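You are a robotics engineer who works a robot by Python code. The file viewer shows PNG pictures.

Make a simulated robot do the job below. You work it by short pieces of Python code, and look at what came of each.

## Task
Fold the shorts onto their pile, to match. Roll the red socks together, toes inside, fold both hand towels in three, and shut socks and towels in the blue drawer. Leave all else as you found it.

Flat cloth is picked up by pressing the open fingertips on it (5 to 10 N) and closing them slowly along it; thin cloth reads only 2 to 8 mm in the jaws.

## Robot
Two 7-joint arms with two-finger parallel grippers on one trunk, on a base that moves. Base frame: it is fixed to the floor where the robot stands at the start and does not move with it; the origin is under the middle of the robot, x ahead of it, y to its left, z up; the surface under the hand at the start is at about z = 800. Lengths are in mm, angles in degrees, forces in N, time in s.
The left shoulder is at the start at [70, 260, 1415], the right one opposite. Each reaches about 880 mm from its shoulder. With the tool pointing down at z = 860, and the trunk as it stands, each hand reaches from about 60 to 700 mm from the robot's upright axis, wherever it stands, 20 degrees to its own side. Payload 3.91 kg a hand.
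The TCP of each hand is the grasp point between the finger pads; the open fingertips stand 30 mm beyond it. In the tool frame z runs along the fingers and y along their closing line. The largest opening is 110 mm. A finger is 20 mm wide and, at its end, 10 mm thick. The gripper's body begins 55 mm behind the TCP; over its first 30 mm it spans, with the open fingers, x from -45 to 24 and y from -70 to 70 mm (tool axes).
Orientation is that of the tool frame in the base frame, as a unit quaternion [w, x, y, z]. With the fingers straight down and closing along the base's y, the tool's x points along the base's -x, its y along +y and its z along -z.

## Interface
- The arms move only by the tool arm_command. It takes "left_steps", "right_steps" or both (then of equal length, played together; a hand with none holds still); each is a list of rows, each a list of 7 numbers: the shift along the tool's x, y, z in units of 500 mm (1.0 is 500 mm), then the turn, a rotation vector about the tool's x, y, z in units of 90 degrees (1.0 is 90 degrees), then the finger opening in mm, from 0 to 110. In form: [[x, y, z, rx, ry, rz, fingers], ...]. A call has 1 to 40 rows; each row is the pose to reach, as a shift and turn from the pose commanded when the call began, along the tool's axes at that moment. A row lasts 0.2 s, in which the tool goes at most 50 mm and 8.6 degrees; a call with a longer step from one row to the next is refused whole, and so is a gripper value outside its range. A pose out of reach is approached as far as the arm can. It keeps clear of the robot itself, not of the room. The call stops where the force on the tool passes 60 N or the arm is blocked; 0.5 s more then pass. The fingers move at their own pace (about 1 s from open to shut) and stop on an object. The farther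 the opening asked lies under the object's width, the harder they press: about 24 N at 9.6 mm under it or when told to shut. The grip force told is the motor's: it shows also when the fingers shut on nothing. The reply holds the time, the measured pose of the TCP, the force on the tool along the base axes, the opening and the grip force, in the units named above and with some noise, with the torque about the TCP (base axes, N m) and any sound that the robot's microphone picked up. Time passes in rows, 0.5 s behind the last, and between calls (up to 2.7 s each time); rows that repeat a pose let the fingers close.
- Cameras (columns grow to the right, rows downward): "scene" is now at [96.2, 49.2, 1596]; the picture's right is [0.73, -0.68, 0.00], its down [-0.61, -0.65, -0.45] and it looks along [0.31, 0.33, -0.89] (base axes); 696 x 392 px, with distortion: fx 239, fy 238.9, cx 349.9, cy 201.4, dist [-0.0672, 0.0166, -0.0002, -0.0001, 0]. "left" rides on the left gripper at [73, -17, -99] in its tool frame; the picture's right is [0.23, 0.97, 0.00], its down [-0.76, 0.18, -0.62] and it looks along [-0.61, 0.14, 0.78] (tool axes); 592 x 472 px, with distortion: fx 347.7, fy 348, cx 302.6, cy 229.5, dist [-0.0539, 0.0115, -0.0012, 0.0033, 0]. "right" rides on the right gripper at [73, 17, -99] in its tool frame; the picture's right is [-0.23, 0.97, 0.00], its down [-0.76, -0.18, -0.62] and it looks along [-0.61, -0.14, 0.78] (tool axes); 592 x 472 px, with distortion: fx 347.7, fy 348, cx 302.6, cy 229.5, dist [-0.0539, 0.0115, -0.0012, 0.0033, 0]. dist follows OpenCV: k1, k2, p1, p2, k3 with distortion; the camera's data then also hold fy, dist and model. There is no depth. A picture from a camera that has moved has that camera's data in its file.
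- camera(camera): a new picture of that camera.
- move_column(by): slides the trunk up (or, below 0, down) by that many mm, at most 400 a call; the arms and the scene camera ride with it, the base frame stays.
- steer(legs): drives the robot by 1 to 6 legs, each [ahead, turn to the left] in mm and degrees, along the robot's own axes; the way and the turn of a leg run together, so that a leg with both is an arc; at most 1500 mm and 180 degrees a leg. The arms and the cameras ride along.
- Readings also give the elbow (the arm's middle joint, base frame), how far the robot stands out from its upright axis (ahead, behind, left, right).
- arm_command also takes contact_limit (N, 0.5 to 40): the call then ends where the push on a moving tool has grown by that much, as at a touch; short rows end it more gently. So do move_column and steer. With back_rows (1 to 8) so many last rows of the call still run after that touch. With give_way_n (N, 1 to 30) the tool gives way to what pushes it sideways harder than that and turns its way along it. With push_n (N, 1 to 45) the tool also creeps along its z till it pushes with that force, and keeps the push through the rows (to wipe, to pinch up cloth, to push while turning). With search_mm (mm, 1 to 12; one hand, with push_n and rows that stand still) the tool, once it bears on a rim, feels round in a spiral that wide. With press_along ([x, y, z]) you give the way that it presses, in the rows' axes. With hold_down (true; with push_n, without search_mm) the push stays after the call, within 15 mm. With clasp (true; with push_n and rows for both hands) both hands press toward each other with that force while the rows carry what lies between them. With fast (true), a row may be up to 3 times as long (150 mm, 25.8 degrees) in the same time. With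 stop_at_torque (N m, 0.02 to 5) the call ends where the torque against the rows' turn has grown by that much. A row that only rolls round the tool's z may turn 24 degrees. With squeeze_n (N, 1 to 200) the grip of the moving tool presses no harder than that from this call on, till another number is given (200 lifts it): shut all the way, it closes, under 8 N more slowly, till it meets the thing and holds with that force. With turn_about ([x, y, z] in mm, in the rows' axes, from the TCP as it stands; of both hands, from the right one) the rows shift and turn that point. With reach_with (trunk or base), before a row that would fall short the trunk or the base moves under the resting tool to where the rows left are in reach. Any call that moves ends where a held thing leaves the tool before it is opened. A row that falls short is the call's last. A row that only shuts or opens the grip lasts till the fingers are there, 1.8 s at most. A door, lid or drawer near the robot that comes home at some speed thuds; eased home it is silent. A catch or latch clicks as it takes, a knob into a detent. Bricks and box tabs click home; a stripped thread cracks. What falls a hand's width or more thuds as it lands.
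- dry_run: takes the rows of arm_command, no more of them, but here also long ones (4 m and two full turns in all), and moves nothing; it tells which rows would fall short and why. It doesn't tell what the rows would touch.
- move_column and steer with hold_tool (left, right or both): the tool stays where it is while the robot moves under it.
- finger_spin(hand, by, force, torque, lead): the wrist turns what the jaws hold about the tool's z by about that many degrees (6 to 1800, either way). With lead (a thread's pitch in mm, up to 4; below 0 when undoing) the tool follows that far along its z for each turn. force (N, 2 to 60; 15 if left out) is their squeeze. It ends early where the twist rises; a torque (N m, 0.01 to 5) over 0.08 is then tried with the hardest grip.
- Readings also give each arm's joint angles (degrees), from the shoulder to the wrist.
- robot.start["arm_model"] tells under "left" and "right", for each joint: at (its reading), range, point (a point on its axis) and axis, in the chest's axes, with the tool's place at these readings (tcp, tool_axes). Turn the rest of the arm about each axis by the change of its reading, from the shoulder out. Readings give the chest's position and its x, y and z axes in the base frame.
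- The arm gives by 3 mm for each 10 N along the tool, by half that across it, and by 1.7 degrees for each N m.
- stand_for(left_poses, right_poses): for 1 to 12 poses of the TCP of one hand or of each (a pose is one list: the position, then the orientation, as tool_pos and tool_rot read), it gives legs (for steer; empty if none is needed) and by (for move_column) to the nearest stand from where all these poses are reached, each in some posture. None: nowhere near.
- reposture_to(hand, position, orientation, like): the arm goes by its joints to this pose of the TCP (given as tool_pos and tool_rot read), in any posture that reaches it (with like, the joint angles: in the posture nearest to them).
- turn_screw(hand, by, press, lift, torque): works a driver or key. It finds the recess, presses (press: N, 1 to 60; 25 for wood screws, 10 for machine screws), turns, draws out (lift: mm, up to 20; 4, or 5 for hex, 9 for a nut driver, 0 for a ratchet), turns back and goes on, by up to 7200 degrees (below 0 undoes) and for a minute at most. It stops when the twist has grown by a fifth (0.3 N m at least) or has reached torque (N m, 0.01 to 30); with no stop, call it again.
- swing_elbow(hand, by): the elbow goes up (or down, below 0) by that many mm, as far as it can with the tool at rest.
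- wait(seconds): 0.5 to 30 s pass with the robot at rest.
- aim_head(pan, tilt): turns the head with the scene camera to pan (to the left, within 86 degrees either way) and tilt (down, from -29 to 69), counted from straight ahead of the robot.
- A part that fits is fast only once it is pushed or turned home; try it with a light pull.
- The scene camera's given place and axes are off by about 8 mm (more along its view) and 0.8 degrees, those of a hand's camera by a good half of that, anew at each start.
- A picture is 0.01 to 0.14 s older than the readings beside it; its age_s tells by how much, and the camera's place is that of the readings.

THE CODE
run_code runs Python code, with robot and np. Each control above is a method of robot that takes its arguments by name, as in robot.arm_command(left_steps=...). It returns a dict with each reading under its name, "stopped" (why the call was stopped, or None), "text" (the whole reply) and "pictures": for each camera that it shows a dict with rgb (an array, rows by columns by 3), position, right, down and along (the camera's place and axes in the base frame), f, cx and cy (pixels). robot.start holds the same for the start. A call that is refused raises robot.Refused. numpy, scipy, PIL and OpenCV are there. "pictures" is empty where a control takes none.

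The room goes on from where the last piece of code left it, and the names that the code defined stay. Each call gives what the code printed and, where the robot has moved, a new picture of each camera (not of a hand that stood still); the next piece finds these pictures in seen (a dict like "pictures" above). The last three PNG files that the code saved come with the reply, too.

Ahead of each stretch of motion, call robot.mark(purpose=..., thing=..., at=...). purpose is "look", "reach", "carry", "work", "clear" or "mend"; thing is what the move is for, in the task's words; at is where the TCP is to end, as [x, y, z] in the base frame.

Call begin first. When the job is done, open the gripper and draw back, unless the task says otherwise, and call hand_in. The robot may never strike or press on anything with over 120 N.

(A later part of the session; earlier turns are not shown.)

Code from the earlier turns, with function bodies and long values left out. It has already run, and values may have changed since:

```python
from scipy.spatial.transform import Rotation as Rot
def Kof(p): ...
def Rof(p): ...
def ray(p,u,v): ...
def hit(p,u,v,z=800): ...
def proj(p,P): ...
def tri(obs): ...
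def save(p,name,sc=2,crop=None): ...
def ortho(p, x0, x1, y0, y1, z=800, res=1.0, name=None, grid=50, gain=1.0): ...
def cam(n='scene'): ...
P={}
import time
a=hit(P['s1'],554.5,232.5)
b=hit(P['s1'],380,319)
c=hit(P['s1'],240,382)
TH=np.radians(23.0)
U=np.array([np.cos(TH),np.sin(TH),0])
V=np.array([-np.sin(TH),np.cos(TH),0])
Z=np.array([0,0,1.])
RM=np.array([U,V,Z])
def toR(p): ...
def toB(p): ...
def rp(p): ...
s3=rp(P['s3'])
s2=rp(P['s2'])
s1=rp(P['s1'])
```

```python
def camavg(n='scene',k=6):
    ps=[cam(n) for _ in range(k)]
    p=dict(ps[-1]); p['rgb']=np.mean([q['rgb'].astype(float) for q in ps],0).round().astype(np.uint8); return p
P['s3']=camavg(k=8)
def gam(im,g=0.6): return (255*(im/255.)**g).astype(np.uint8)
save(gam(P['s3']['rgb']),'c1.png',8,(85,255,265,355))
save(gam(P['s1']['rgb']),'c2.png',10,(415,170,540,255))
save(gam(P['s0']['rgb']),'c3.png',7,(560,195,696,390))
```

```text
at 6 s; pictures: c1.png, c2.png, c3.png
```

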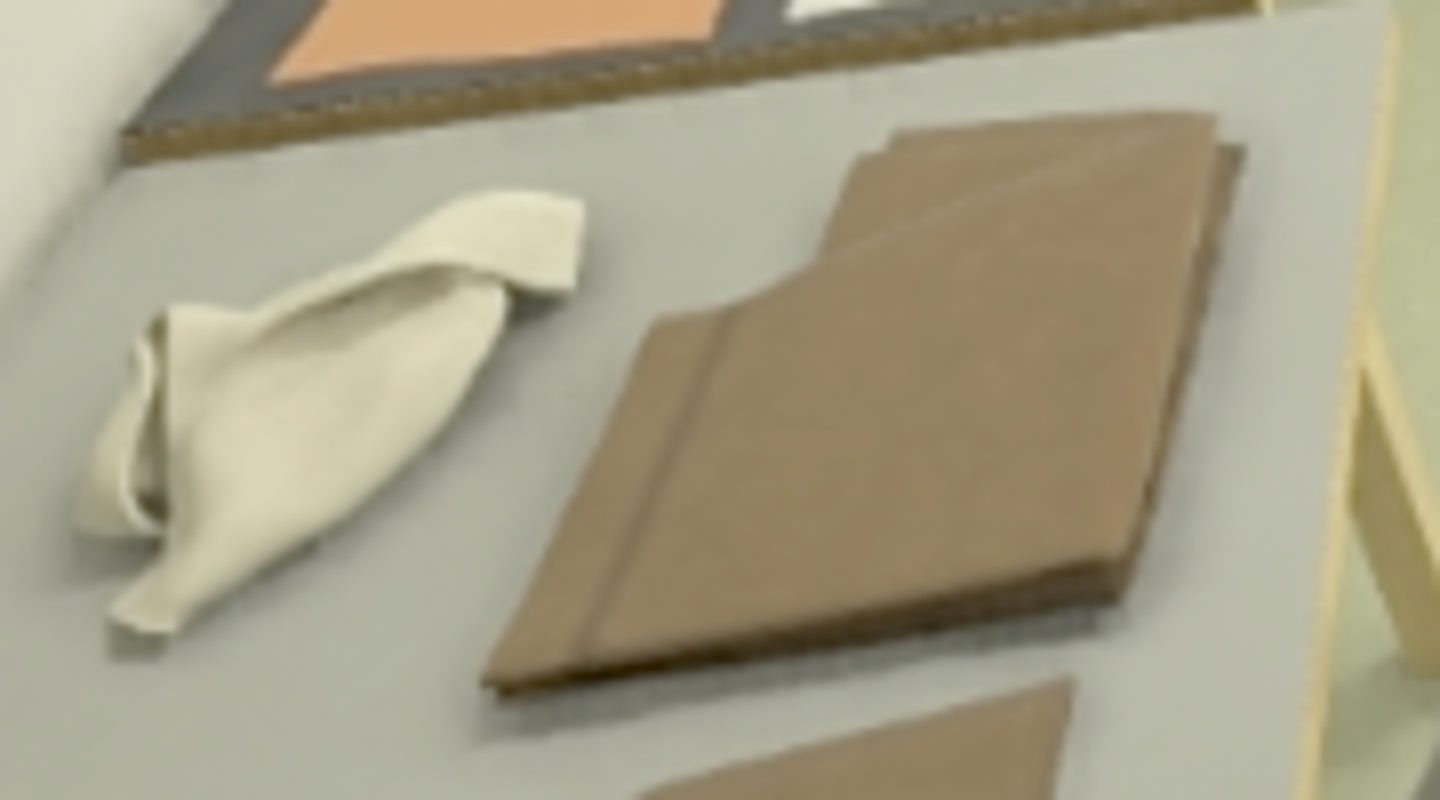

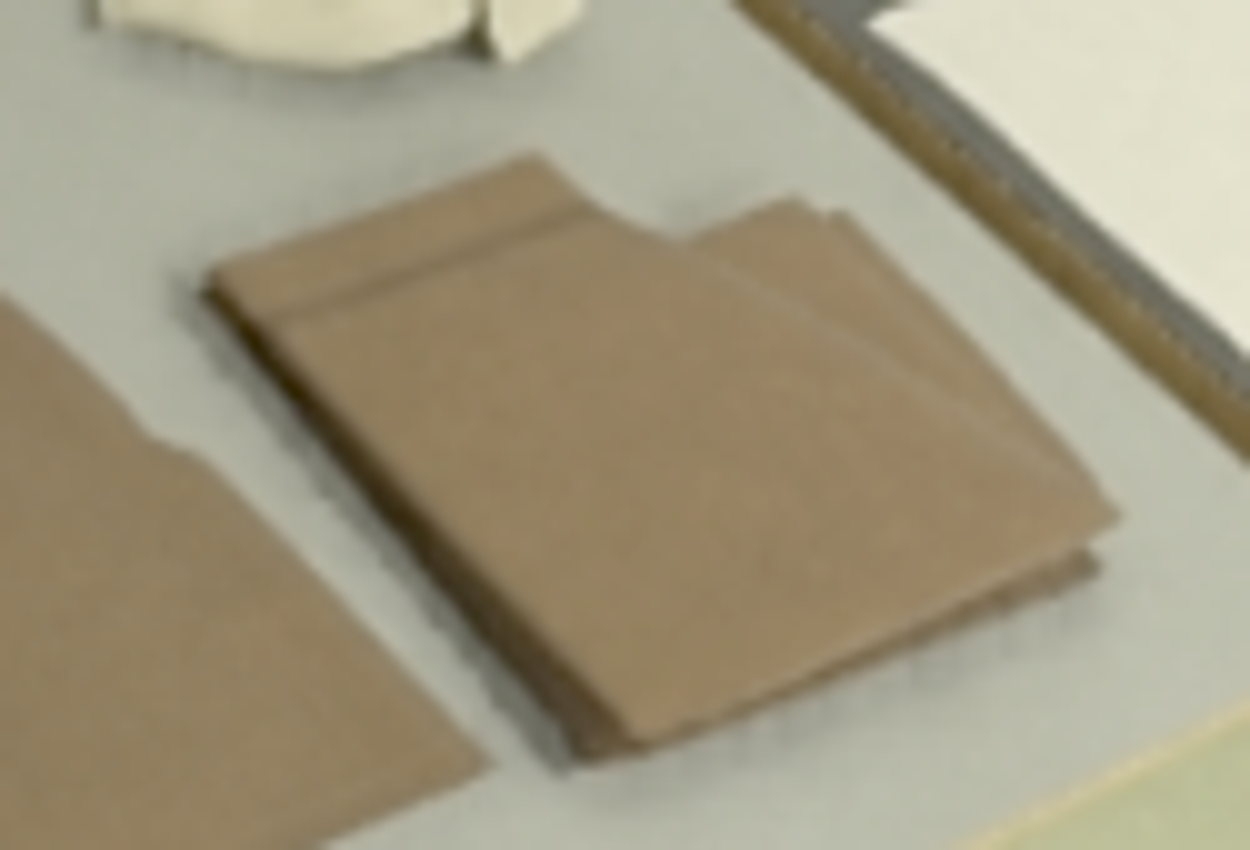

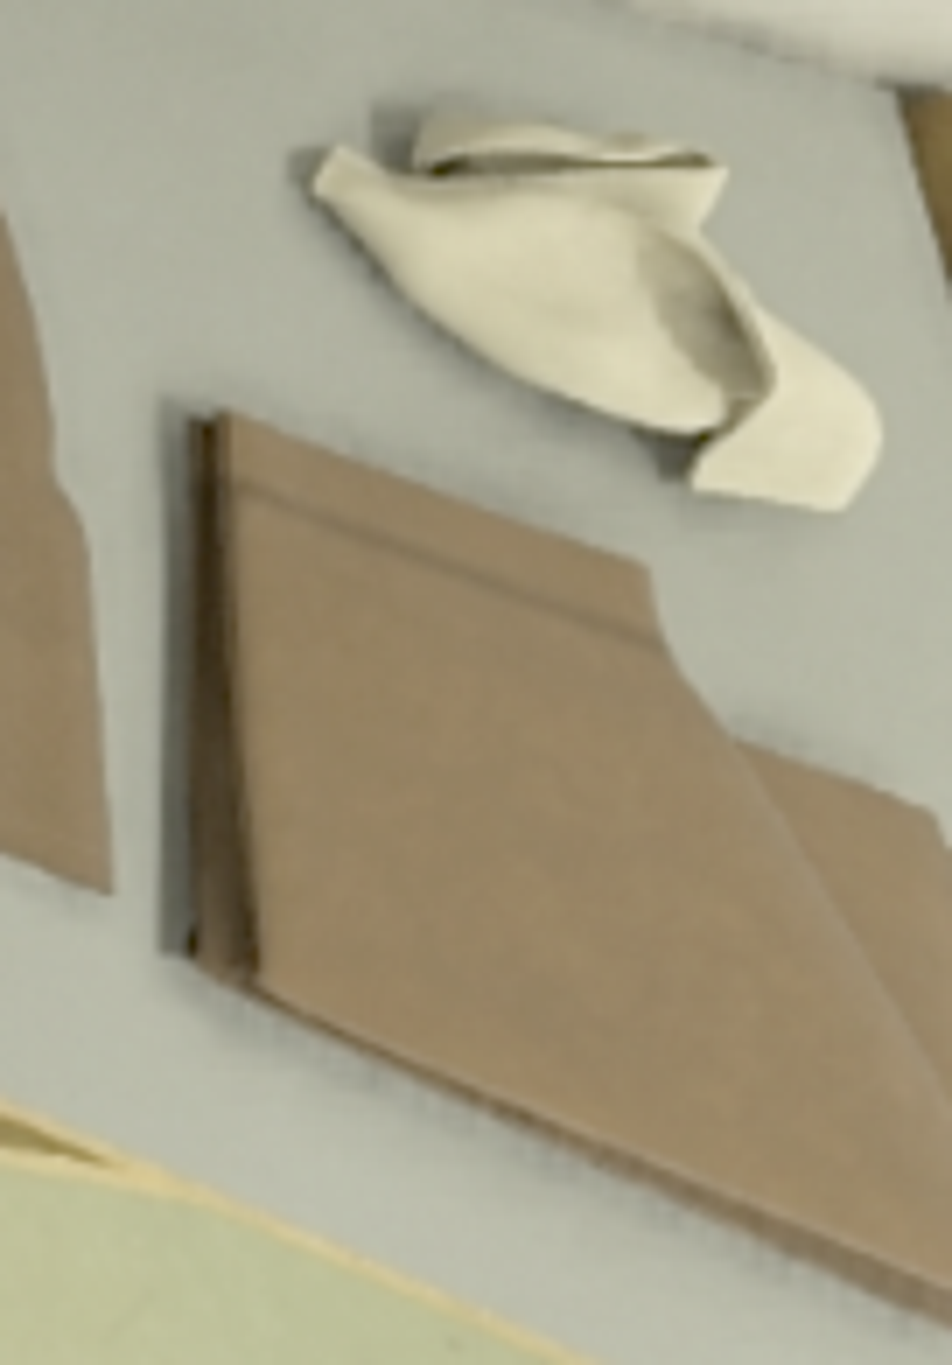

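```python
AM=robot.start['arm_model']
def q2R(q): return Rot.from_quat([q[1],q[2],q[3],q[0]]).as_matrix()
def R2q(R): 
    x,y,z,w=Rot.from_matrix(R).as_quat(); return [w,x,y,z]
def Rz(a): return Rot.from_euler('z',a,degrees=True).as_matrix()
def Rax(ax,a): return Rot.from_rotvec(np.array(ax,float)/np.linalg.norm(ax)*np.radians(a)).as_matrix()
RD=np.diag([-1.,1,-1])   # fingers down, closing along y, camera on the -x side
def ori(yaw=0,pitch=0,roll=0):
    # room frame. yaw: heading of the hand (camera behind it); pitch>0: fingers lean to point ahead; roll>0: fingers point to the hand's left
    return Rz(yaw)@Rax([0,1,0],-pitch)@Rax([1,0,0],roll)@RD
def poseB(p,R): return list(map(float,toB(p)))+R2q(RM.T@R)
def fk(h,q):
    m=AM[h]; R=np.eye(3); t=np.zeros(3); pts=[];axs=[]
    for i in range(7):
        a=np.array(m['axis'][i]);p=np.array(m['point'][i])
        pts.append(R@p+t); axs.append(R@a)
        Ri=Rax(a,q[i]-m['at'][i]); t=R@(p-Ri@p)+t; R=R@Ri
    return R@np.array(m['tcp'])+t, R@np.array(m['tool_axes']).T, np.array(pts),np.array(axs)
print(fk('left',AM['left']['at'])[:2])
for pts in ([[820,-150,830]],[[900,-325,830]],[[1000,-325,830]],[[1100,-325,830]]):
    r=robot.stand_for(left_poses=[poseB(p,ori()) for p in pts]); print(r)
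r=robot.stand_for(left_poses=[poseB(p,ori()) for p in [[820,-150,830],[820,-500,830]]],right_poses=[poseB(p,ori()) for p in [[395,-35,830],[395,-615,830]]]); print(r)
```

```text
(array([ 415.6,  448.9, -530. ]), array([[-1.,  0.,  0.],
       [ 0.,  1.,  0.],
       [-0.,  0., -1.]]))
{'stopped': None, 'text': 'legs: [[0.0, -18.4], [237.2, 0.0], [0.0, 18.4]]\nby: -200.0', 'legs': [[0.0, -18.4], [237.2, 0.0], [0.0, 18.4]], 'by': -200.0, 'pictures': {}}
{'stopped': None, 'text': 'legs: [[0.0, -31.0], [437.3, 0.0], [0.0, 31.0]]\nby: -200.0', 'legs': [[0.0, -31.0], [437.3, 0.0], [0.0, 31.0]], 'by': -200.0, 'pictures': {}}
{'stopped': None, 'text': 'legs: [[0.0, -38.7], [480.2, 0.0], [0.0, 23.7]]\nby: -400.0', 'legs': [[0.0, -38.7], [480.2, 0.0], [0.0, 23.7]], 'by': -400.0, 'pictures': {}}
{'stopped': None, 'text': 'legs: None\nby: None', 'legs': None, 'by': None, 'pictures': {}}
{'stopped': None, 'text': 'legs: None\nby: None', 'legs': None, 'by': None, 'pictures': {}}
at 6 s; pictures: scene
```

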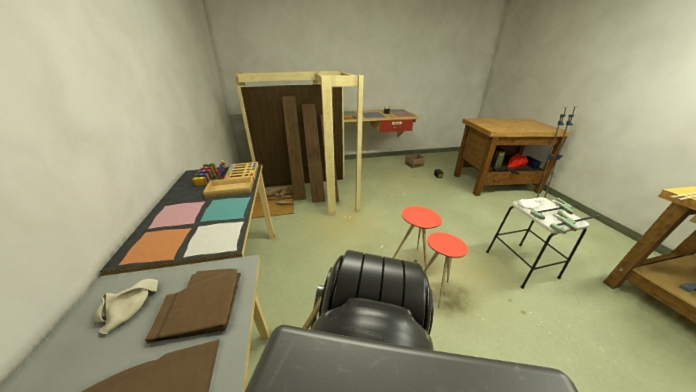

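```python
from scipy.optimize import least_squares
def rod(a,t):
    K=np.array([[0,-a[2],a[1]],[a[2],0,-a[0]],[-a[1],a[0],0]]); return np.eye(3)+np.sin(t)*K+(1-np.cos(t))*K@K
AX={h:[np.array(a)/np.linalg.norm(a) for a in AM[h]['axis']] for h in AM}
PT={h:[np.array(a) for a in AM[h]['point']] for h in AM}
def fk(h,q):
    m=AM[h]; R=np.eye(3); t=np.zeros(3); pts=[];axs=[]
    for i in range(7):
        a=AX[h][i];p=PT[h][i]
        pts.append(R@p+t); axs.append(R@a)
        Ri=rod(a,np.radians(q[i]-m['at'][i])); t=R@(p-Ri@p)+t; R=R@Ri
    return R@np.array(m['tcp'])+t, R@np.array(m['tool_axes']).T, np.array(pts),np.array(axs)
def ik(h,p,R,q0=None,it=80,marg=3):
    lo,hi=np.array(AM[h]['range']).T; lo=lo+marg; hi=hi-marg
    q=np.array(AM[h]['at'] if q0 is None else q0,float)
    for k in range(it):
        t,Rt,pts,axs=fk(h,q)
        e=np.r_[p-t,300*Rot.from_matrix(R@Rt.T).as_rotvec()]
        if np.linalg.norm(e)<0.5: break
        J=np.r_[np.cross(axs,t-pts).T,300*axs.T]*np.pi/180
        act=np.ones(7)
        for _ in range(3):
            Ja=J*act
            dq=Ja.T@np.linalg.solve(Ja@Ja.T+0.05*np.eye(6),e)
            bad=((q<=lo+1e-6)&(dq<0))|((q>=hi-1e-6)&(dq>0))
            if not bad.any(): break
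            act[bad]=0
        dq*=min(1,12/max(np.abs(dq).max(),1e-9))
        q=np.clip(q+dq,lo,hi)
    return q,np.linalg.norm(e)
def chain(h,st,poses,q0=None):
    # st=(u,v,heading,chest z) in the room frame
    Rc=Rz(st[2]); c=np.array([st[0],st[1],st[3]]); q=q0; out=[]
    for p,R in poses:
        q,e=ik(h,Rc.T@(np.array(p,float)-c),Rc.T@R,q)
        t,Rt,pts,_=fk(h,q)
        out.append((q,e,np.array([Rc@x+c for x in (pts[1],pts[3],pts[4],pts[5],t)])))
    return out
def segd(a,b,c,d):
    s=np.linspace(0,1,8)[:,None]; A=a+(b-a)*s; B=c+(d-c)*s
    return np.linalg.norm(A[:,None]-B[None],axis=2).min()
def armd(A,B): return min(segd(A[i],A[i+1],B[j],B[j+1]) for i in range(4) for j in range(4))
def foldpath(p0,p1,hgt,n=7):
    return [np.array(p0)+(np.array(p1)-np.array(p0))*(1-np.cos(t))/2+Z*hgt*np.sin(t) for t in np.linspace(0,np.pi,n)]
W=foldpath([820,-160,830],[820,-490,840],130); H=foldpath([398,-40,830],[398,-610,840],200)
res=[]
for hd in(-15,-30,-45):
  for v0 in(-150,-250,-350):
    for u0 in (100,170):
     for cz in (1300,1200):
      st=(u0,v0,hd,cz)
      L=chain('left',st,[(p,ori(0,15,r)) for p,r in zip(W,np.linspace(0,30,7))])
      Rr=chain('right',st,[(p,ori(0,0,r)) for p,r in zip(H,np.linspace(0,30,7))])
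      print(st,'errL',np.array([o[1] for o in L]).round(),'errR',np.array([o[1] for o in Rr]).round(),'d',np.array([armd(a[2],b[2]) for a,b in zip(L,Rr)]).round(),'elz',round(min(o[2][1][2] for o in L)),round(min(o[2][1][2] for o in Rr)))
```

```text
(100, -150, -15, 1300) errL [  0.   0.   0.  33. 104. 168. 206.] errR [  3.  45. 105. 122. 141. 159.  86.] d [ 88. 106. 198. 291. 365. 401. 398.] elz 1045 928
(100, -150, -15, 1200) errL [  0.   0.   0.  20.  91. 150. 185.] errR [ 50. 111. 172. 209. 207. 196. 158.] d [ 81. 118. 202. 280. 346. 397. 391.] elz 951 838
(170, -150, -15, 1300) errL [  0.   0.   0.   0.  74. 137. 177.] errR [  0.  54. 103. 142. 143. 143. 102.] d [ 94. 152. 248. 278. 348. 406. 387.] elz 990 933
(170, -150, -15, 1200) errL [  0.   8.  25.   0.  73. 132. 164.] errR [ 60. 123. 172. 223. 223. 197. 177.] d [109. 162. 226. 253. 321. 389. 419.] elz 906 838
(100, -250, -15, 1300) errL [  0.   0.   0.   0.  60. 145. 190.] errR [ 78.  60.  83. 123. 116. 121.  75.] d [107. 105. 136. 235. 322. 390. 410.] elz 1011 944
(100, -250, -15, 1200) errL [  0.   0.   5.   0.  20.  76. 112.] errR [ 98. 112. 149. 189. 185. 168. 149.] d [106. 123. 137. 232. 303. 362. 405.] elz 923 852
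(170, -250, -15, 1300) errL [  0.   0.   0.   0.   0.  61. 103.] errR [ 54.  43.  92. 104. 121. 106.  85.] d [ 96. 111. 190. 259. 298. 378. 382.] elz 968 935
(170, -250, -15, 1200) errL [ 0. 24. 53. 47.  0. 50. 84.] errR [ 78. 107. 158. 194. 203. 175. 136.] d [107. 114. 145. 234. 270. 360. 412.] elz 884 854
(100, -350, -15, 1300) errL [ 0.  0.  0.  0.  0. 36. 83.] errR [154. 134.  83. 102. 110.  95.  53.] d [135. 127. 136. 186. 272. 326. 350.] elz 997 941
(100, -350, -15, 1200) errL [ 0.  0. 20. 23.  0. 16. 67.] errR [172. 169. 145. 166. 176. 139. 110.] d [130. 144. 139. 164. 271. 338. 370.] elz 911 852
(170, -350, -15, 1300) errL [ 0.  0.  1. 16.  0.  0. 36.] errR [133. 113.  75. 105.  92.  72.  57.] d [115. 128. 131. 221. 288. 339. 369.] elz 958 934
(170, -350, -15, 1200) errL [ 0. 28. 63. 74. 51.  5.  9.] errR [154. 153. 143. 171. 183. 149.  96.] d [124. 132. 131. 200. 268. 309. 366.] elz 873 853
(100, -150, -30, 1300) errL [  0.   0.   0.   0.  33.  96. 143.] errR [ 44.  45.  97. 139. 151. 124.  60.] d [116. 135. 189. 260. 317. 335. 351.] elz 987 947
(100, -150, -30, 1200) errL [  0.   8.  29.  10.  17.  76. 116.] errR [ 69. 110. 162. 205. 216. 191. 134.] d [127. 143. 176. 254. 326. 344. 352.] elz 903 850
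(170, -150, -30, 1300) errL [  0.   0.  12.   9.   0.  69. 120.] errR [  8.  47. 106. 123. 143. 162.  86.] d [108. 155. 237. 299. 350. 390. 400.] elz 956 932
(170, -150, -30, 1200) errL [ 0. 44. 73. 62.  0. 38. 78.] errR [ 54. 114. 173. 211. 209. 199. 159.] d [128. 140. 218. 280. 329. 392. 380.] elz 873 845
(100, -250, -30, 1300) errL [ 0.  0.  0.  0.  0. 31. 77.] errR [111.  99.  83. 119. 132. 113.  59.] d [134. 146. 170. 234. 293. 337. 355.] elz 969 947
(100, -250, -30, 1200) errL [ 0. 20. 50. 51. 14. 10. 49.] errR [132. 141. 149. 183. 197. 179. 129.] d [144. 156. 168. 201. 283. 326. 348.] elz 886 848
(170, -250, -30, 1300) errL [ 0.  0. 24. 39. 14.  0. 41.] errR [ 78.  68.  86. 108. 118. 124.  78.] d [123. 146. 167. 283. 335. 390. 378.] elz 942 941
(170, -250, -30, 1200) errL [ 0. 50. 87. 98. 67.  0.  9.] errR [103. 121. 152. 190. 203. 170. 153.] d [135. 147. 157. 246. 310. 333. 399.] elz 855 854
(100, -350, -30, 1300) errL [ 0.  0.  0. 12.  0.  0. 20.] errR [180. 163. 117.  97. 109.  92.  44.] d [159. 160. 175. 191. 271. 328. 349.] elz 963 946
(100, -350, -30, 1200) errL [ 0. 21. 56. 70. 54. 14.  0.] errR [200. 200. 172. 162. 174. 156. 109.] d [163. 165. 176. 171. 245. 315. 346.] elz 879 846
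(170, -350, -30, 1300) errL [ 0.  0. 23. 48. 42.  7.  0.] errR [151. 133.  91. 104. 112.  97.  55.] d [138. 155. 160. 205. 313. 357. 369.] elz 937 944
(170, -350, -30, 1200) errL [  2.  48.  87. 109. 103.  67.  24.] errR [171. 173. 154. 169. 178. 160. 118.] d [149. 160. 173. 179. 286. 348. 372.] elz 849 849
(100, -150, -45, 1300) errL [ 0.  0.  8. 12.  0. 35. 82.] errR [ 74.  72.  93. 130. 136.  93.  21.] d [139. 166. 193. 251. 309. 336. 365.] elz 957 956
(100, -150, -45, 1200) errL [ 0. 37. 69. 67.  0. 12. 52.] errR [ 98. 125. 159. 194. 201. 109.  48.] d [155. 168. 190. 232. 260. 309. 354.] elz 875 859
(170, -150, -45, 1300) errL [ 0.  0. 39. 52. 21.  0. 48.] errR [ 31.  45. 104. 144. 157. 126.  58.] d [129. 159. 226. 302. 335. 362. 373.] elz 938 931
(170, -150, -45, 1200) errL [ 11.  63. 103. 112.  30.   0.  18.] errR [ 63. 112. 169. 210. 222. 193. 134.] d [134. 164. 188. 278. 295. 298. 370.] elz 844 849
(100, -250, -45, 1300) errL [ 0.  0. 14. 32. 16.  0. 20.] errR [131. 123. 101. 114. 124.  97.  35.] d [154. 165. 179. 229. 294. 339. 361.] elz 947 955
(100, -250, -45, 1200) errL [ 0. 40. 77. 92. 72.  0.  0.] errR [152. 164. 165. 178. 188. 164. 109.] d [168. 166. 187. 210. 275. 360. 379.] elz 864 855
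(170, -250, -45, 1300) errL [ 0.  0. 39. 65. 57. 16.  0.] errR [ 91.  83.  85. 126. 139. 118.  63.] d [135. 158. 169. 249. 326. 362. 375.] elz 930 947
(170, -250, -45, 1200) errL [ 12.  61. 104. 128. 119.  38.   0.] errR [117. 130. 154. 190. 204. 184. 134.] d [150. 162. 170. 221. 319. 295. 310.] elz 836 848
(100, -350, -45, 1300) errL [ 0.  0. 10. 35. 34.  5.  0.] errR [193. 177. 142. 107. 106.  85.  35.] d [185. 177. 169. 205. 272. 331. 360.] elz 947 954
(100, -350, -45, 1200) errL [ 0. 36. 73. 96. 94. 66. 28.] errR [211. 213. 194. 172. 169. 150. 102.] d [190. 178. 181. 195. 247. 316. 354.] elz 862 855
(170, -350, -45, 1300) errL [ 0.  0. 30. 61. 68. 45.  5.] errR [156. 139. 104. 103. 117.  99.  50.] d [164. 165. 160. 199. 302. 354. 375.] elz 928 946
(170, -350, -45, 1200) errL [ 12.  56.  96. 124. 131. 110.  74.] errR [174. 176. 166. 168. 181. 163. 117.] d [179. 174. 172. 178. 270. 342. 373.] elz 836 847
at 6 s; pictures: none, as the robot has not moved
```

```python
from scipy.interpolate import PchipInterpolator
from scipy.spatial.transform import Slerp
S=dict(robot.start)
def upd(r):
    for k,v in r.items():
        if k not in('pictures',): S[k]=v
    return r
upd(robot.wait(seconds=0.5)) if False else None
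def pose(h): return toR(S[h+'_tool_pos']), RM@q2R(S[h+'_tool_rot'])
def base():
    x,y,hd=S['robot x, y, heading']; p=toR([x,y,0]); return (round(p[0],1),round(p[1],1),round(hd-23,1),S['chest position'][2])
def ypr(R):
    M=R@RD.T; y,p,r=Rot.from_matrix(M).as_euler('ZYX',degrees=True); return np.array([y,-p,r])
def show(r=None):
    if r is not None and r.get('stopped'): print('STOPPED:',r['stopped'])
    for h in('left','right'):
        p,R=pose(h); print(h,p,'ypr',ypr(R),'open',S[h+'_opening'],'grip',S[h+'_grasp_force'],'F',toR(S[h+'_contact_force']),'elb',toR(S[h+'_elbow']).round(),'q',np.round(S[h+'_joint angles']))
    print('base',base(),'t',S['clock'])
    if r is not None:
        ex=[l for l in r['text'].split('\n') if l.split(':')[0] not in robot.start and l.strip()]
        if ex: print('\n'.join(ex))
def curve(h,wps,start=None):
    p0,R0=start or pose(h); o0=S.get(h+'_cmd_open',S[h+'_opening'])
    Ps=[p0];Rs=[R0];Os=[o0]
    for w in wps:
        w=list(w)+[None]*(3-len(w))
        Ps.append(Ps[-1] if w[0] is None else np.array(w[0],float)); Rs.append(Rs[-1] if w[1] is None else w[1]); Os.append(Os[-1] if w[2] is None else w[2])
    return np.array(Ps),Rot.from_matrix(np.array(Rs)),np.array(Os,float)
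def plan(left=None,right=None,step=42,astep=7.5,ease=True,hold=0):
    C={h:curve(h,w) for h,w in(('left',left),('right',right)) if w}
    n=max(len(c[0]) for c in C.values()); assert all(len(c[0])==n for c in C.values())
    seg=np.zeros(n-1)
    for Ps,Rs,Os in C.values():
        seg=np.maximum(seg,np.maximum(np.linalg.norm(np.diff(Ps,axis=0),axis=1)/step,np.degrees((Rs[:-1].inv()*Rs[1:]).magnitude())/astep))
    seg=np.maximum(seg,0.3); T=np.r_[0,np.cumsum(seg)]
    tt=np.linspace(0,T[-1],600); D={}; ds=np.zeros(599)
    F={h:(PchipInterpolator(T,Ps) if n>2 else (lambda t,Ps=Ps:Ps[0]+np.outer(t/T[-1],Ps[1]-Ps[0])),Slerp(T,Rs),Os) for h,(Ps,Rs,Os) in C.items()}
    for h,(fp,fr,Os) in F.items():
        pp=fp(tt); rr=fr(tt)
        ds=np.maximum(ds,np.maximum(np.linalg.norm(np.diff(pp,axis=0),axis=1)/step,np.degrees((rr[:-1].inv()*rr[1:]).magnitude())/astep))
    ds=np.maximum(ds,1e-4); s=np.r_[0,np.cumsum(ds)]; L=s[-1]
    N=max(1,int(np.ceil(L)))
    w=np.ones(N)
    if ease and L>1.5:
        N=int(np.ceil(L+1)); w=np.ones(N); w[0]=w[-1]=0.5
    ts=np.clip(np.interp(np.cumsum(w)/w.sum()*L,s,tt),0,T[-1]); ts=np.r_[ts,[T[-1]]*hold]
    return {h:list(zip(fp(ts),fr(ts).as_matrix(),np.interp(ts,T,Os))) for h,(fp,fr,Os) in F.items()}
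def rows_of(h,seq,start=None):
    p0,R0=start or pose(h)
    return [list(map(float,np.r_[R0.T@(p-p0)/500,np.degrees(Rot.from_matrix(R0.T@R).as_rotvec())/90,np.clip(o,0,110)])) for p,R,o in seq]
def dry(left=None,right=None,**k):
    pl=plan(left,right,**k); n=len(next(iter(pl.values())))
    idx=np.unique(np.linspace(0,n-1,min(n,40)).round().astype(int))
    r=robot.dry_run(**{h+'_steps':rows_of(h,[s[i] for i in idx]) for h,s in pl.items()}); print('dry',n,'rows:',r['text']); return r
def go(left=None,right=None,step=42,astep=7.5,ease=True,hold=0,quiet=False,**kw):
    pl=plan(left,right,step,astep,ease,hold); n=len(next(iter(pl.values())))
    parts=np.array_split(np.arange(n),int(np.ceil(n/40)))
    for idx in parts:
        r=upd(robot.arm_command(**{h+'_steps':rows_of(h,[s[i] for i in idx]) for h,s in pl.items()},**kw))
        for h,s in pl.items(): S[h+'_cmd_open']=float(s[idx[-1]][2])
        if r['stopped']: break
    if not quiet or r['stopped']: show(r)
    return r
def mark(purpose,thing,at): robot.mark(purpose=purpose,thing=thing,at=[float(round(x,1)) for x in toB(at)])
show()
look=[([300,-150,920],ori(-25,8)),([277,-607,900],ori(-45,30))]
dry(right=look)
```

```text
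left [558.2 250.9 885. ] ypr [-23.  -0.   0.] open 110.0 grip 0.0 F [0. 0. 0.] elb [ 250.  223. 1045.] q [   7.    4.   27.   93.    4. -101.  -31.]
right [308.1 -72.4 850.4] ypr [-23.  -0.   0.] open 110.0 grip 0.1 F [0. 0. 0.] elb [  37. -225. 1045.] q [  5.  -6. -52.  87.   0. -95.  52.]
base (np.float64(2.3), np.float64(2.5), -23.0, 1415.2) t 0.0
dry 15 rows: every row is in reach
at 6 s; pictures: scene
```

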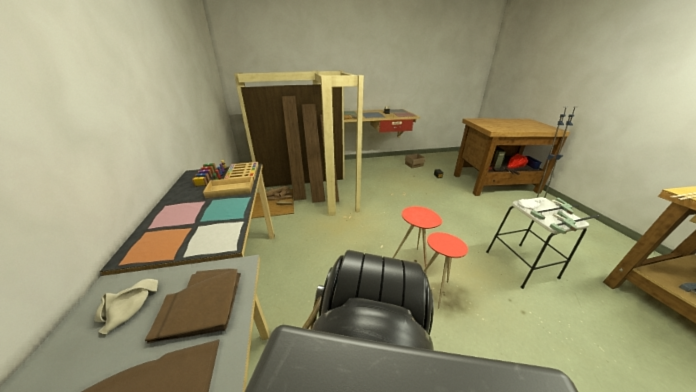

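```python
mark('look','pile of shorts',[277,-607,900])
go(right=look)
upd(robot.aim_head(pan=-10,tilt=58))
P['r1']=camavg('right',4); P['s4']=camavg()
save(gam(P['r1']['rgb']),'c1.png',2.4)
ortho(rp(P['s4']),200,1000,-1150,650,z=800,res=1.3,name='o1.png',grid=100,gain=1.2)
```

```text
left [558.3 251.  884.9] ypr [-23.  -0.   0.] open 110.0 grip 0.0 F [-0.   0.2 -0.3] elb [ 250.  223. 1045.] q [   7.    4.   27.   93.    4. -101.  -31.]
right [ 277.1 -606.8  900.1] ypr [-44.8  30.1   0.2] open 110.0 grip 0.1 F [ 0.8 -0.4 -0.2] elb [ -12. -325. 1041.] q [  3.   5.  24.  96. -13. -70.  11.]
base (np.float64(2.3), np.float64(2.5), -23.0, 1415.6) t 9.8
right joints allow a turn about the tool's z of: [80.0, -290.0]
at 12 s; pictures: scene, right, c1.png, o1.png
```

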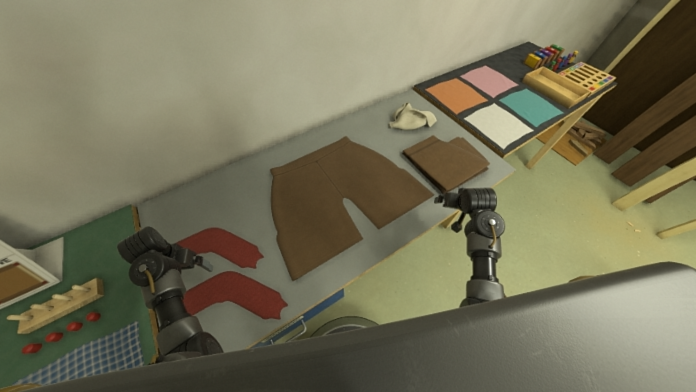

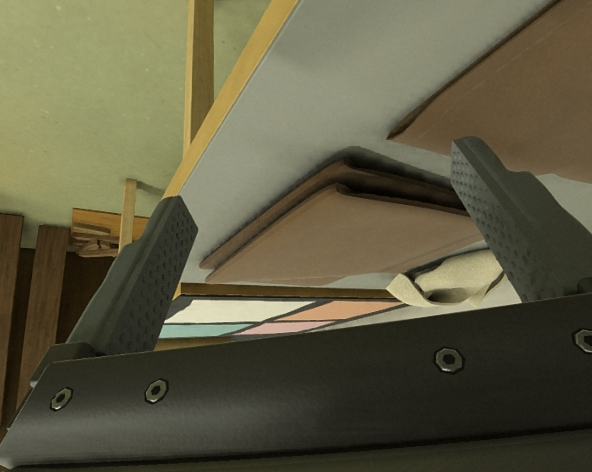

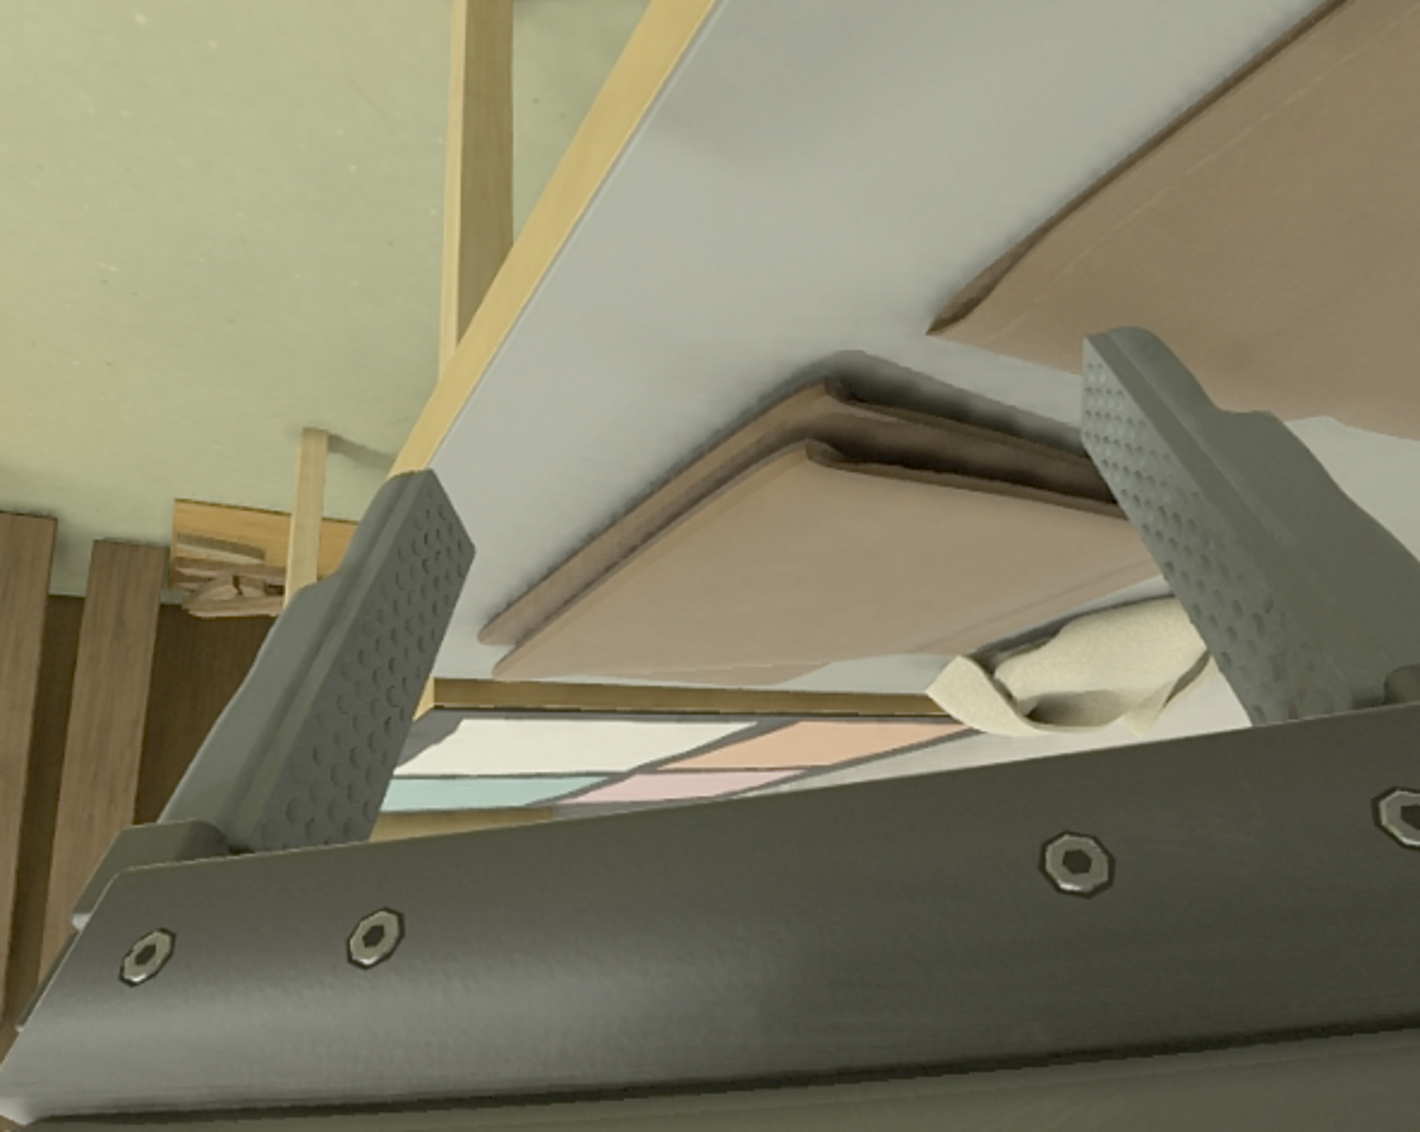

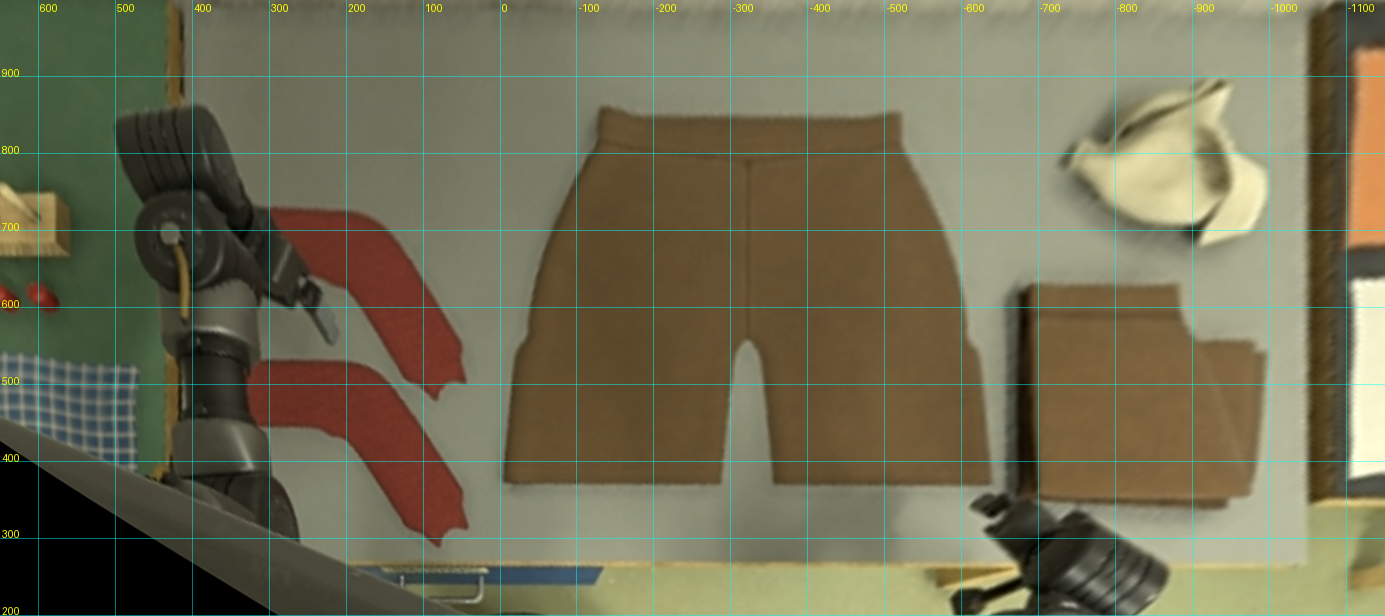

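```python
im=gam(P['r1']['rgb'],0.5)[::-1,::-1]
save(np.ascontiguousarray(im),'c1.png',5,(592-490,472-300,592-190,472-110))
r1=rp(P['r1']); s4=rp(P['s4'])
save(gam(P['s4']['rgb']),'c2.png',10,(390,125,500,205))
for nm,(u,v) in dict(shortsC=(387,138.5),low=(345,158),top=(337,184),topR=(206,281),lowR=(200,265)).items():
    print(nm,[hit(r1,u,v,z) for z in(800,810,820,830,840)])
for u,v in((297,5),(260,60),(176,190)): print('edge',hit(r1,u,v,800))
```

```text
shortsC [array([ 391.8, -647.2,  800. ]), array([ 379.6, -638.4,  810. ]), array([ 367.3, -629.5,  820. ]), array([ 355.1, -620.7,  830. ]), array([ 342.8, -611.9,  840. ])]
low [array([ 378.9, -680.1,  800. ]), array([ 367.6, -669.1,  810. ]), array([ 356.2, -658. ,  820. ]), array([ 344.8, -647. ,  830. ]), array([ 333.4, -635.9,  840. ])]
top [array([ 399. , -715.3,  800. ]), array([ 386.3, -701.9,  810. ]), array([ 373.6, -688.5,  820. ]), array([ 360.9, -675.1,  830. ]), array([ 348.1, -661.7,  840. ])]
topR [array([  393.5, -1046.6,   800. ]), array([  381.1, -1010.9,   810. ]), array([ 368.8, -975.3,  820. ]), array([ 356.4, -939.6,  830. ]), array([ 344., -904.,  840.])]
lowR [array([ 357.8, -967.2,  800. ]), array([ 347.9, -936.9,  810. ]), array([ 337.9, -906.6,  820. ]), array([ 327.9, -876.2,  830. ]), array([ 318. , -845.9,  840. ])]
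edge [ 278.7 -593.6  800. ]
edge [ 277.8 -627.7  800. ]
edge [ 274.7 -774.8  800. ]
at 12 s; pictures: c1.png, c2.png
```

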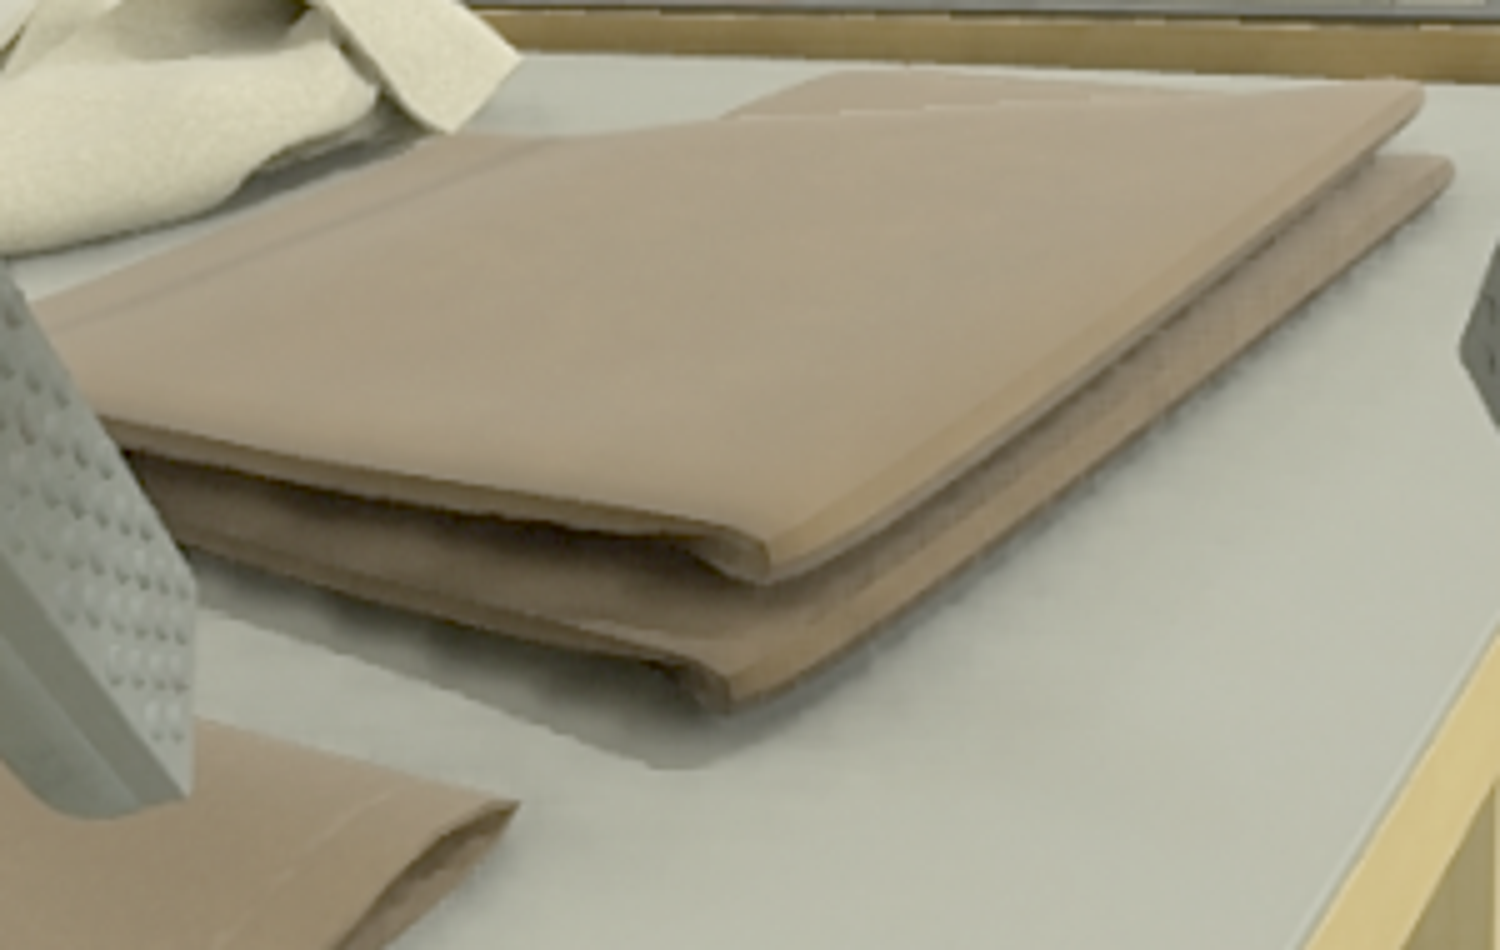

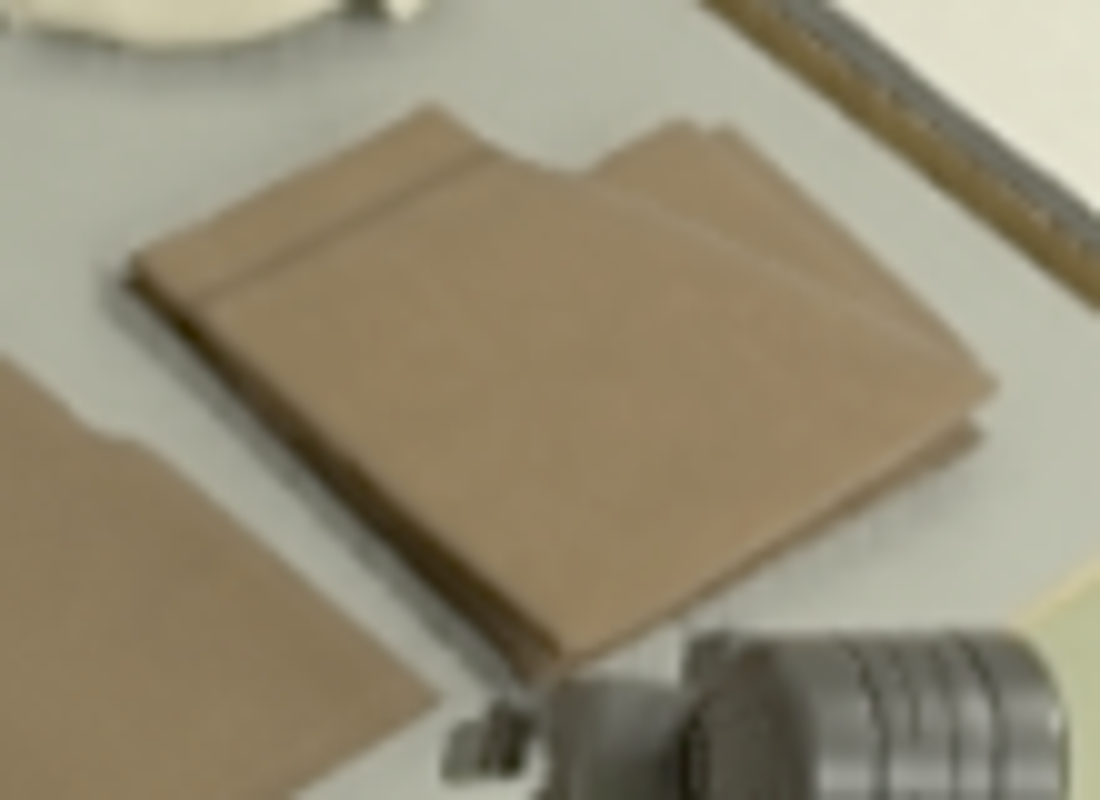

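```python
def tcp_of(tip,R): return np.array(tip,float)-30*R[:,2]
def best(h,st,tip,oris,q0):
    Rc=Rz(st[2]); c=np.array([st[0],st[1],st[3]]); b=None
    for o in oris:
        R=ori(*o); q,e=ik(h,Rc.T@(tcp_of(tip,R)-c),Rc.T@R,q0,it=40,marg=6)
        if b is None or e<b[1]-0.6: b=(q,e,o)
        if e<0.6: break
    t,Rt,pts,_=fk(h,b[0])
    return b[0],b[1],np.array([Rc@x+c for x in (pts[1],pts[3],pts[4],pts[5],t)]),b[2]
W=foldpath([805,-150,805],[805,-500,815],110,5); H=foldpath([410,-40,805],[410,-610,815],130,5)
import itertools
out=[]
t0=time.time()
for hd,v0,u0,cz in itertools.product((-15,-30,-45,-60),(-100,-180,-260),(100,170),(1415,1340)):
    st=(u0,v0,hd,cz); L=[];Rr=[]; q=None
    for p,ys in zip(W,((0,20,-20),(0,-20,20),(0,-20),(-20,-35),(-20,-35,-45))):
        o=best('left',st,p,[(y,pt,0) for pt in(25,40) for y in ys],q); q=o[0]; L.append(o)
    q=None
    for p,ys in zip(H,((0,20,40),(0,20,40),(0,20,-20),(0,-20),(0,-20,-40))):
        o=best('right',st,p,[(y,pt,0) for pt in(20,40) for y in ys],q); q=o[0]; Rr.append(o)
    eL=np.array([o[1] for o in L]);eR=np.array([o[1] for o in Rr]); d=np.array([armd(a[2],b[2]) for a,b in zip(L,Rr)])
    out.append((eL.max()+eR.max(),st,eL.round(),eR.round(),d.round(),round(min(o[2][1][2] for o in L)),round(min(o[2][1][2] for o in Rr)),[o[3][:2] for o in L],[o[3][:2] for o in Rr]))
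for o in sorted(out,key=lambda o:o[0])[:14]: print(*o[1:])
print(time.time()-t0)
```

```text
(170, -260, -60, 1340) [0. 0. 0. 0. 0.] [0. 0. 0. 0. 0.] [183.  69. 242. 331. 367.] 967 973 [(0, 25), (0, 25), (0, 25), (-20, 25), (-20, 25)] [(40, 40), (20, 40), (20, 20), (0, 20), (0, 20)]
(170, -180, -45, 1415) [0. 0. 0. 0. 0.] [0. 0. 0. 0. 0.] [153. 166. 266. 308. 348.] 1036 1038 [(0, 25), (0, 25), (0, 25), (-20, 25), (-20, 25)] [(20, 40), (0, 20), (0, 20), (0, 20), (0, 20)]
(170, -180, -60, 1340) [0. 0. 0. 0. 0.] [0. 0. 0. 0. 0.] [114. 185. 305. 338. 361.] 962 979 [(0, 25), (0, 25), (0, 25), (-20, 25), (-20, 25)] [(0, 40), (20, 20), (0, 40), (0, 20), (0, 20)]
(170, -180, -60, 1415) [0. 0. 0. 0. 0.] [0. 0. 0. 0. 0.] [151. 120. 274. 303. 335.] 1037 1043 [(0, 25), (0, 25), (0, 25), (-20, 25), (-20, 25)] [(20, 40), (0, 20), (0, 20), (0, 20), (0, 20)]
(100, -180, -45, 1340) [0. 0. 0. 0. 0.] [0. 0. 0. 0. 0.] [113. 165. 257. 316. 349.] 972 978 [(0, 25), (0, 25), (0, 25), (-20, 25), (-20, 25)] [(40, 40), (20, 40), (0, 20), (0, 20), (0, 20)]
(170, -100, -45, 1415) [0. 0. 0. 0. 0.] [0. 0. 0. 0. 0.] [138. 216. 265. 323. 371.] 1041 1035 [(0, 25), (0, 25), (0, 25), (-20, 25), (-35, 40)] [(0, 20), (0, 20), (0, 20), (0, 20), (0, 20)]
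(100, -100, -60, 1340) [0. 0. 0. 0. 0.] [0. 0. 0. 0. 0.] [135. 202. 274. 316. 352.] 969 994 [(0, 25), (0, 25), (0, 25), (-20, 25), (-20, 25)] [(20, 40), (0, 40), (0, 20), (-20, 20), (0, 20)]
(170, -100, -60, 1340) [0. 0. 0. 0. 0.] [0. 0. 0. 0. 0.] [160. 236. 311. 339. 362.] 974 979 [(0, 25), (0, 25), (0, 25), (-20, 25), (-20, 25)] [(0, 20), (0, 20), (0, 40), (0, 20), (0, 20)]
(170, -100, -45, 1340) [0. 0. 0. 0. 0.] [0. 0. 0. 0. 0.] [192. 246. 304. 336. 345.] 979 973 [(0, 25), (0, 25), (0, 25), (-20, 25), (-20, 25)] [(0, 20), (0, 20), (0, 40), (0, 20), (0, 20)]
(100, -100, -60, 1415) [0. 0. 0. 0. 0.] [0. 0. 0. 0. 0.] [155. 160. 242. 309. 383.] 1042 1061 [(0, 25), (0, 25), (0, 25), (-20, 25), (-35, 25)] [(20, 40), (0, 40), (0, 20), (0, 20), (0, 20)]
(170, -180, -30, 1415) [0. 0. 0. 0. 0.] [0. 0. 0. 0. 0.] [108. 160. 246. 320. 391.] 1045 1039 [(0, 25), (0, 25), (0, 25), (-20, 25), (-45, 40)] [(20, 20), (0, 20), (0, 20), (0, 20), (0, 20)]
(170, -180, -45, 1340) [0. 0. 0. 0. 0.] [0. 0. 0. 0. 0.] [151. 198. 302. 333. 331.] 968 977 [(0, 25), (0, 25), (0, 25), (-20, 25), (-20, 25)] [(20, 40), (0, 20), (0, 40), (0, 20), (0, 20)]
(170, -100, -60, 1415) [0. 0. 0. 0. 0.] [0. 0. 0. 0. 0.] [106. 218. 274. 311. 350.] 1036 1043 [(0, 25), (0, 25), (0, 25), (-20, 25), (-20, 25)] [(0, 20), (0, 20), (0, 20), (0, 20), (0, 20)]
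(100, -180, -30, 1340) [0. 0. 0. 0. 0.] [0. 0. 0. 0. 0.] [140. 138. 250. 319. 324.] 990 975 [(0, 25), (0, 25), (0, 25), (-20, 25), (-35, 40)] [(20, 40), (0, 20), (0, 40), (0, 20), (0, 20)]
9.587632894515991
at 12 s; pictures: none, as the robot has not moved
```

```python
mark('reach','shorts',[762,-206,885])
r=upd(robot.steer(legs=[[200,-30]])); show(r)
upd(robot.aim_head(pan=25,tilt=58))
P['s5']=camavg(); 
ortho(rp(P['s5']),200,1000,-1150,450,z=800,res=1.2,name='o1.png',grid=100,gain=1.2)
```

```text
left [ 764.7 -179.2  885.2] ypr [-52.8  -0.    0. ] open 110.0 grip 0.1 F [ 0.   0.1 -0.1] elb [ 484.  -51. 1045.] q [   7.    4.   27.   93.    4. -101.  -31.]
right [  94.7 -784.2  900.5] ypr [-75.   30.1   0.2] open 110.0 grip 0.1 F [ 0.3 -0.9 -0.5] elb [ -18. -396. 1041.] q [  2.   5.  24.  96. -12. -70.  12.]
base (np.float64(158.6), np.float64(-119.5), -52.4, 1415.5) t 14.2
at 16 s; pictures: scene, right, left, o1.png
```

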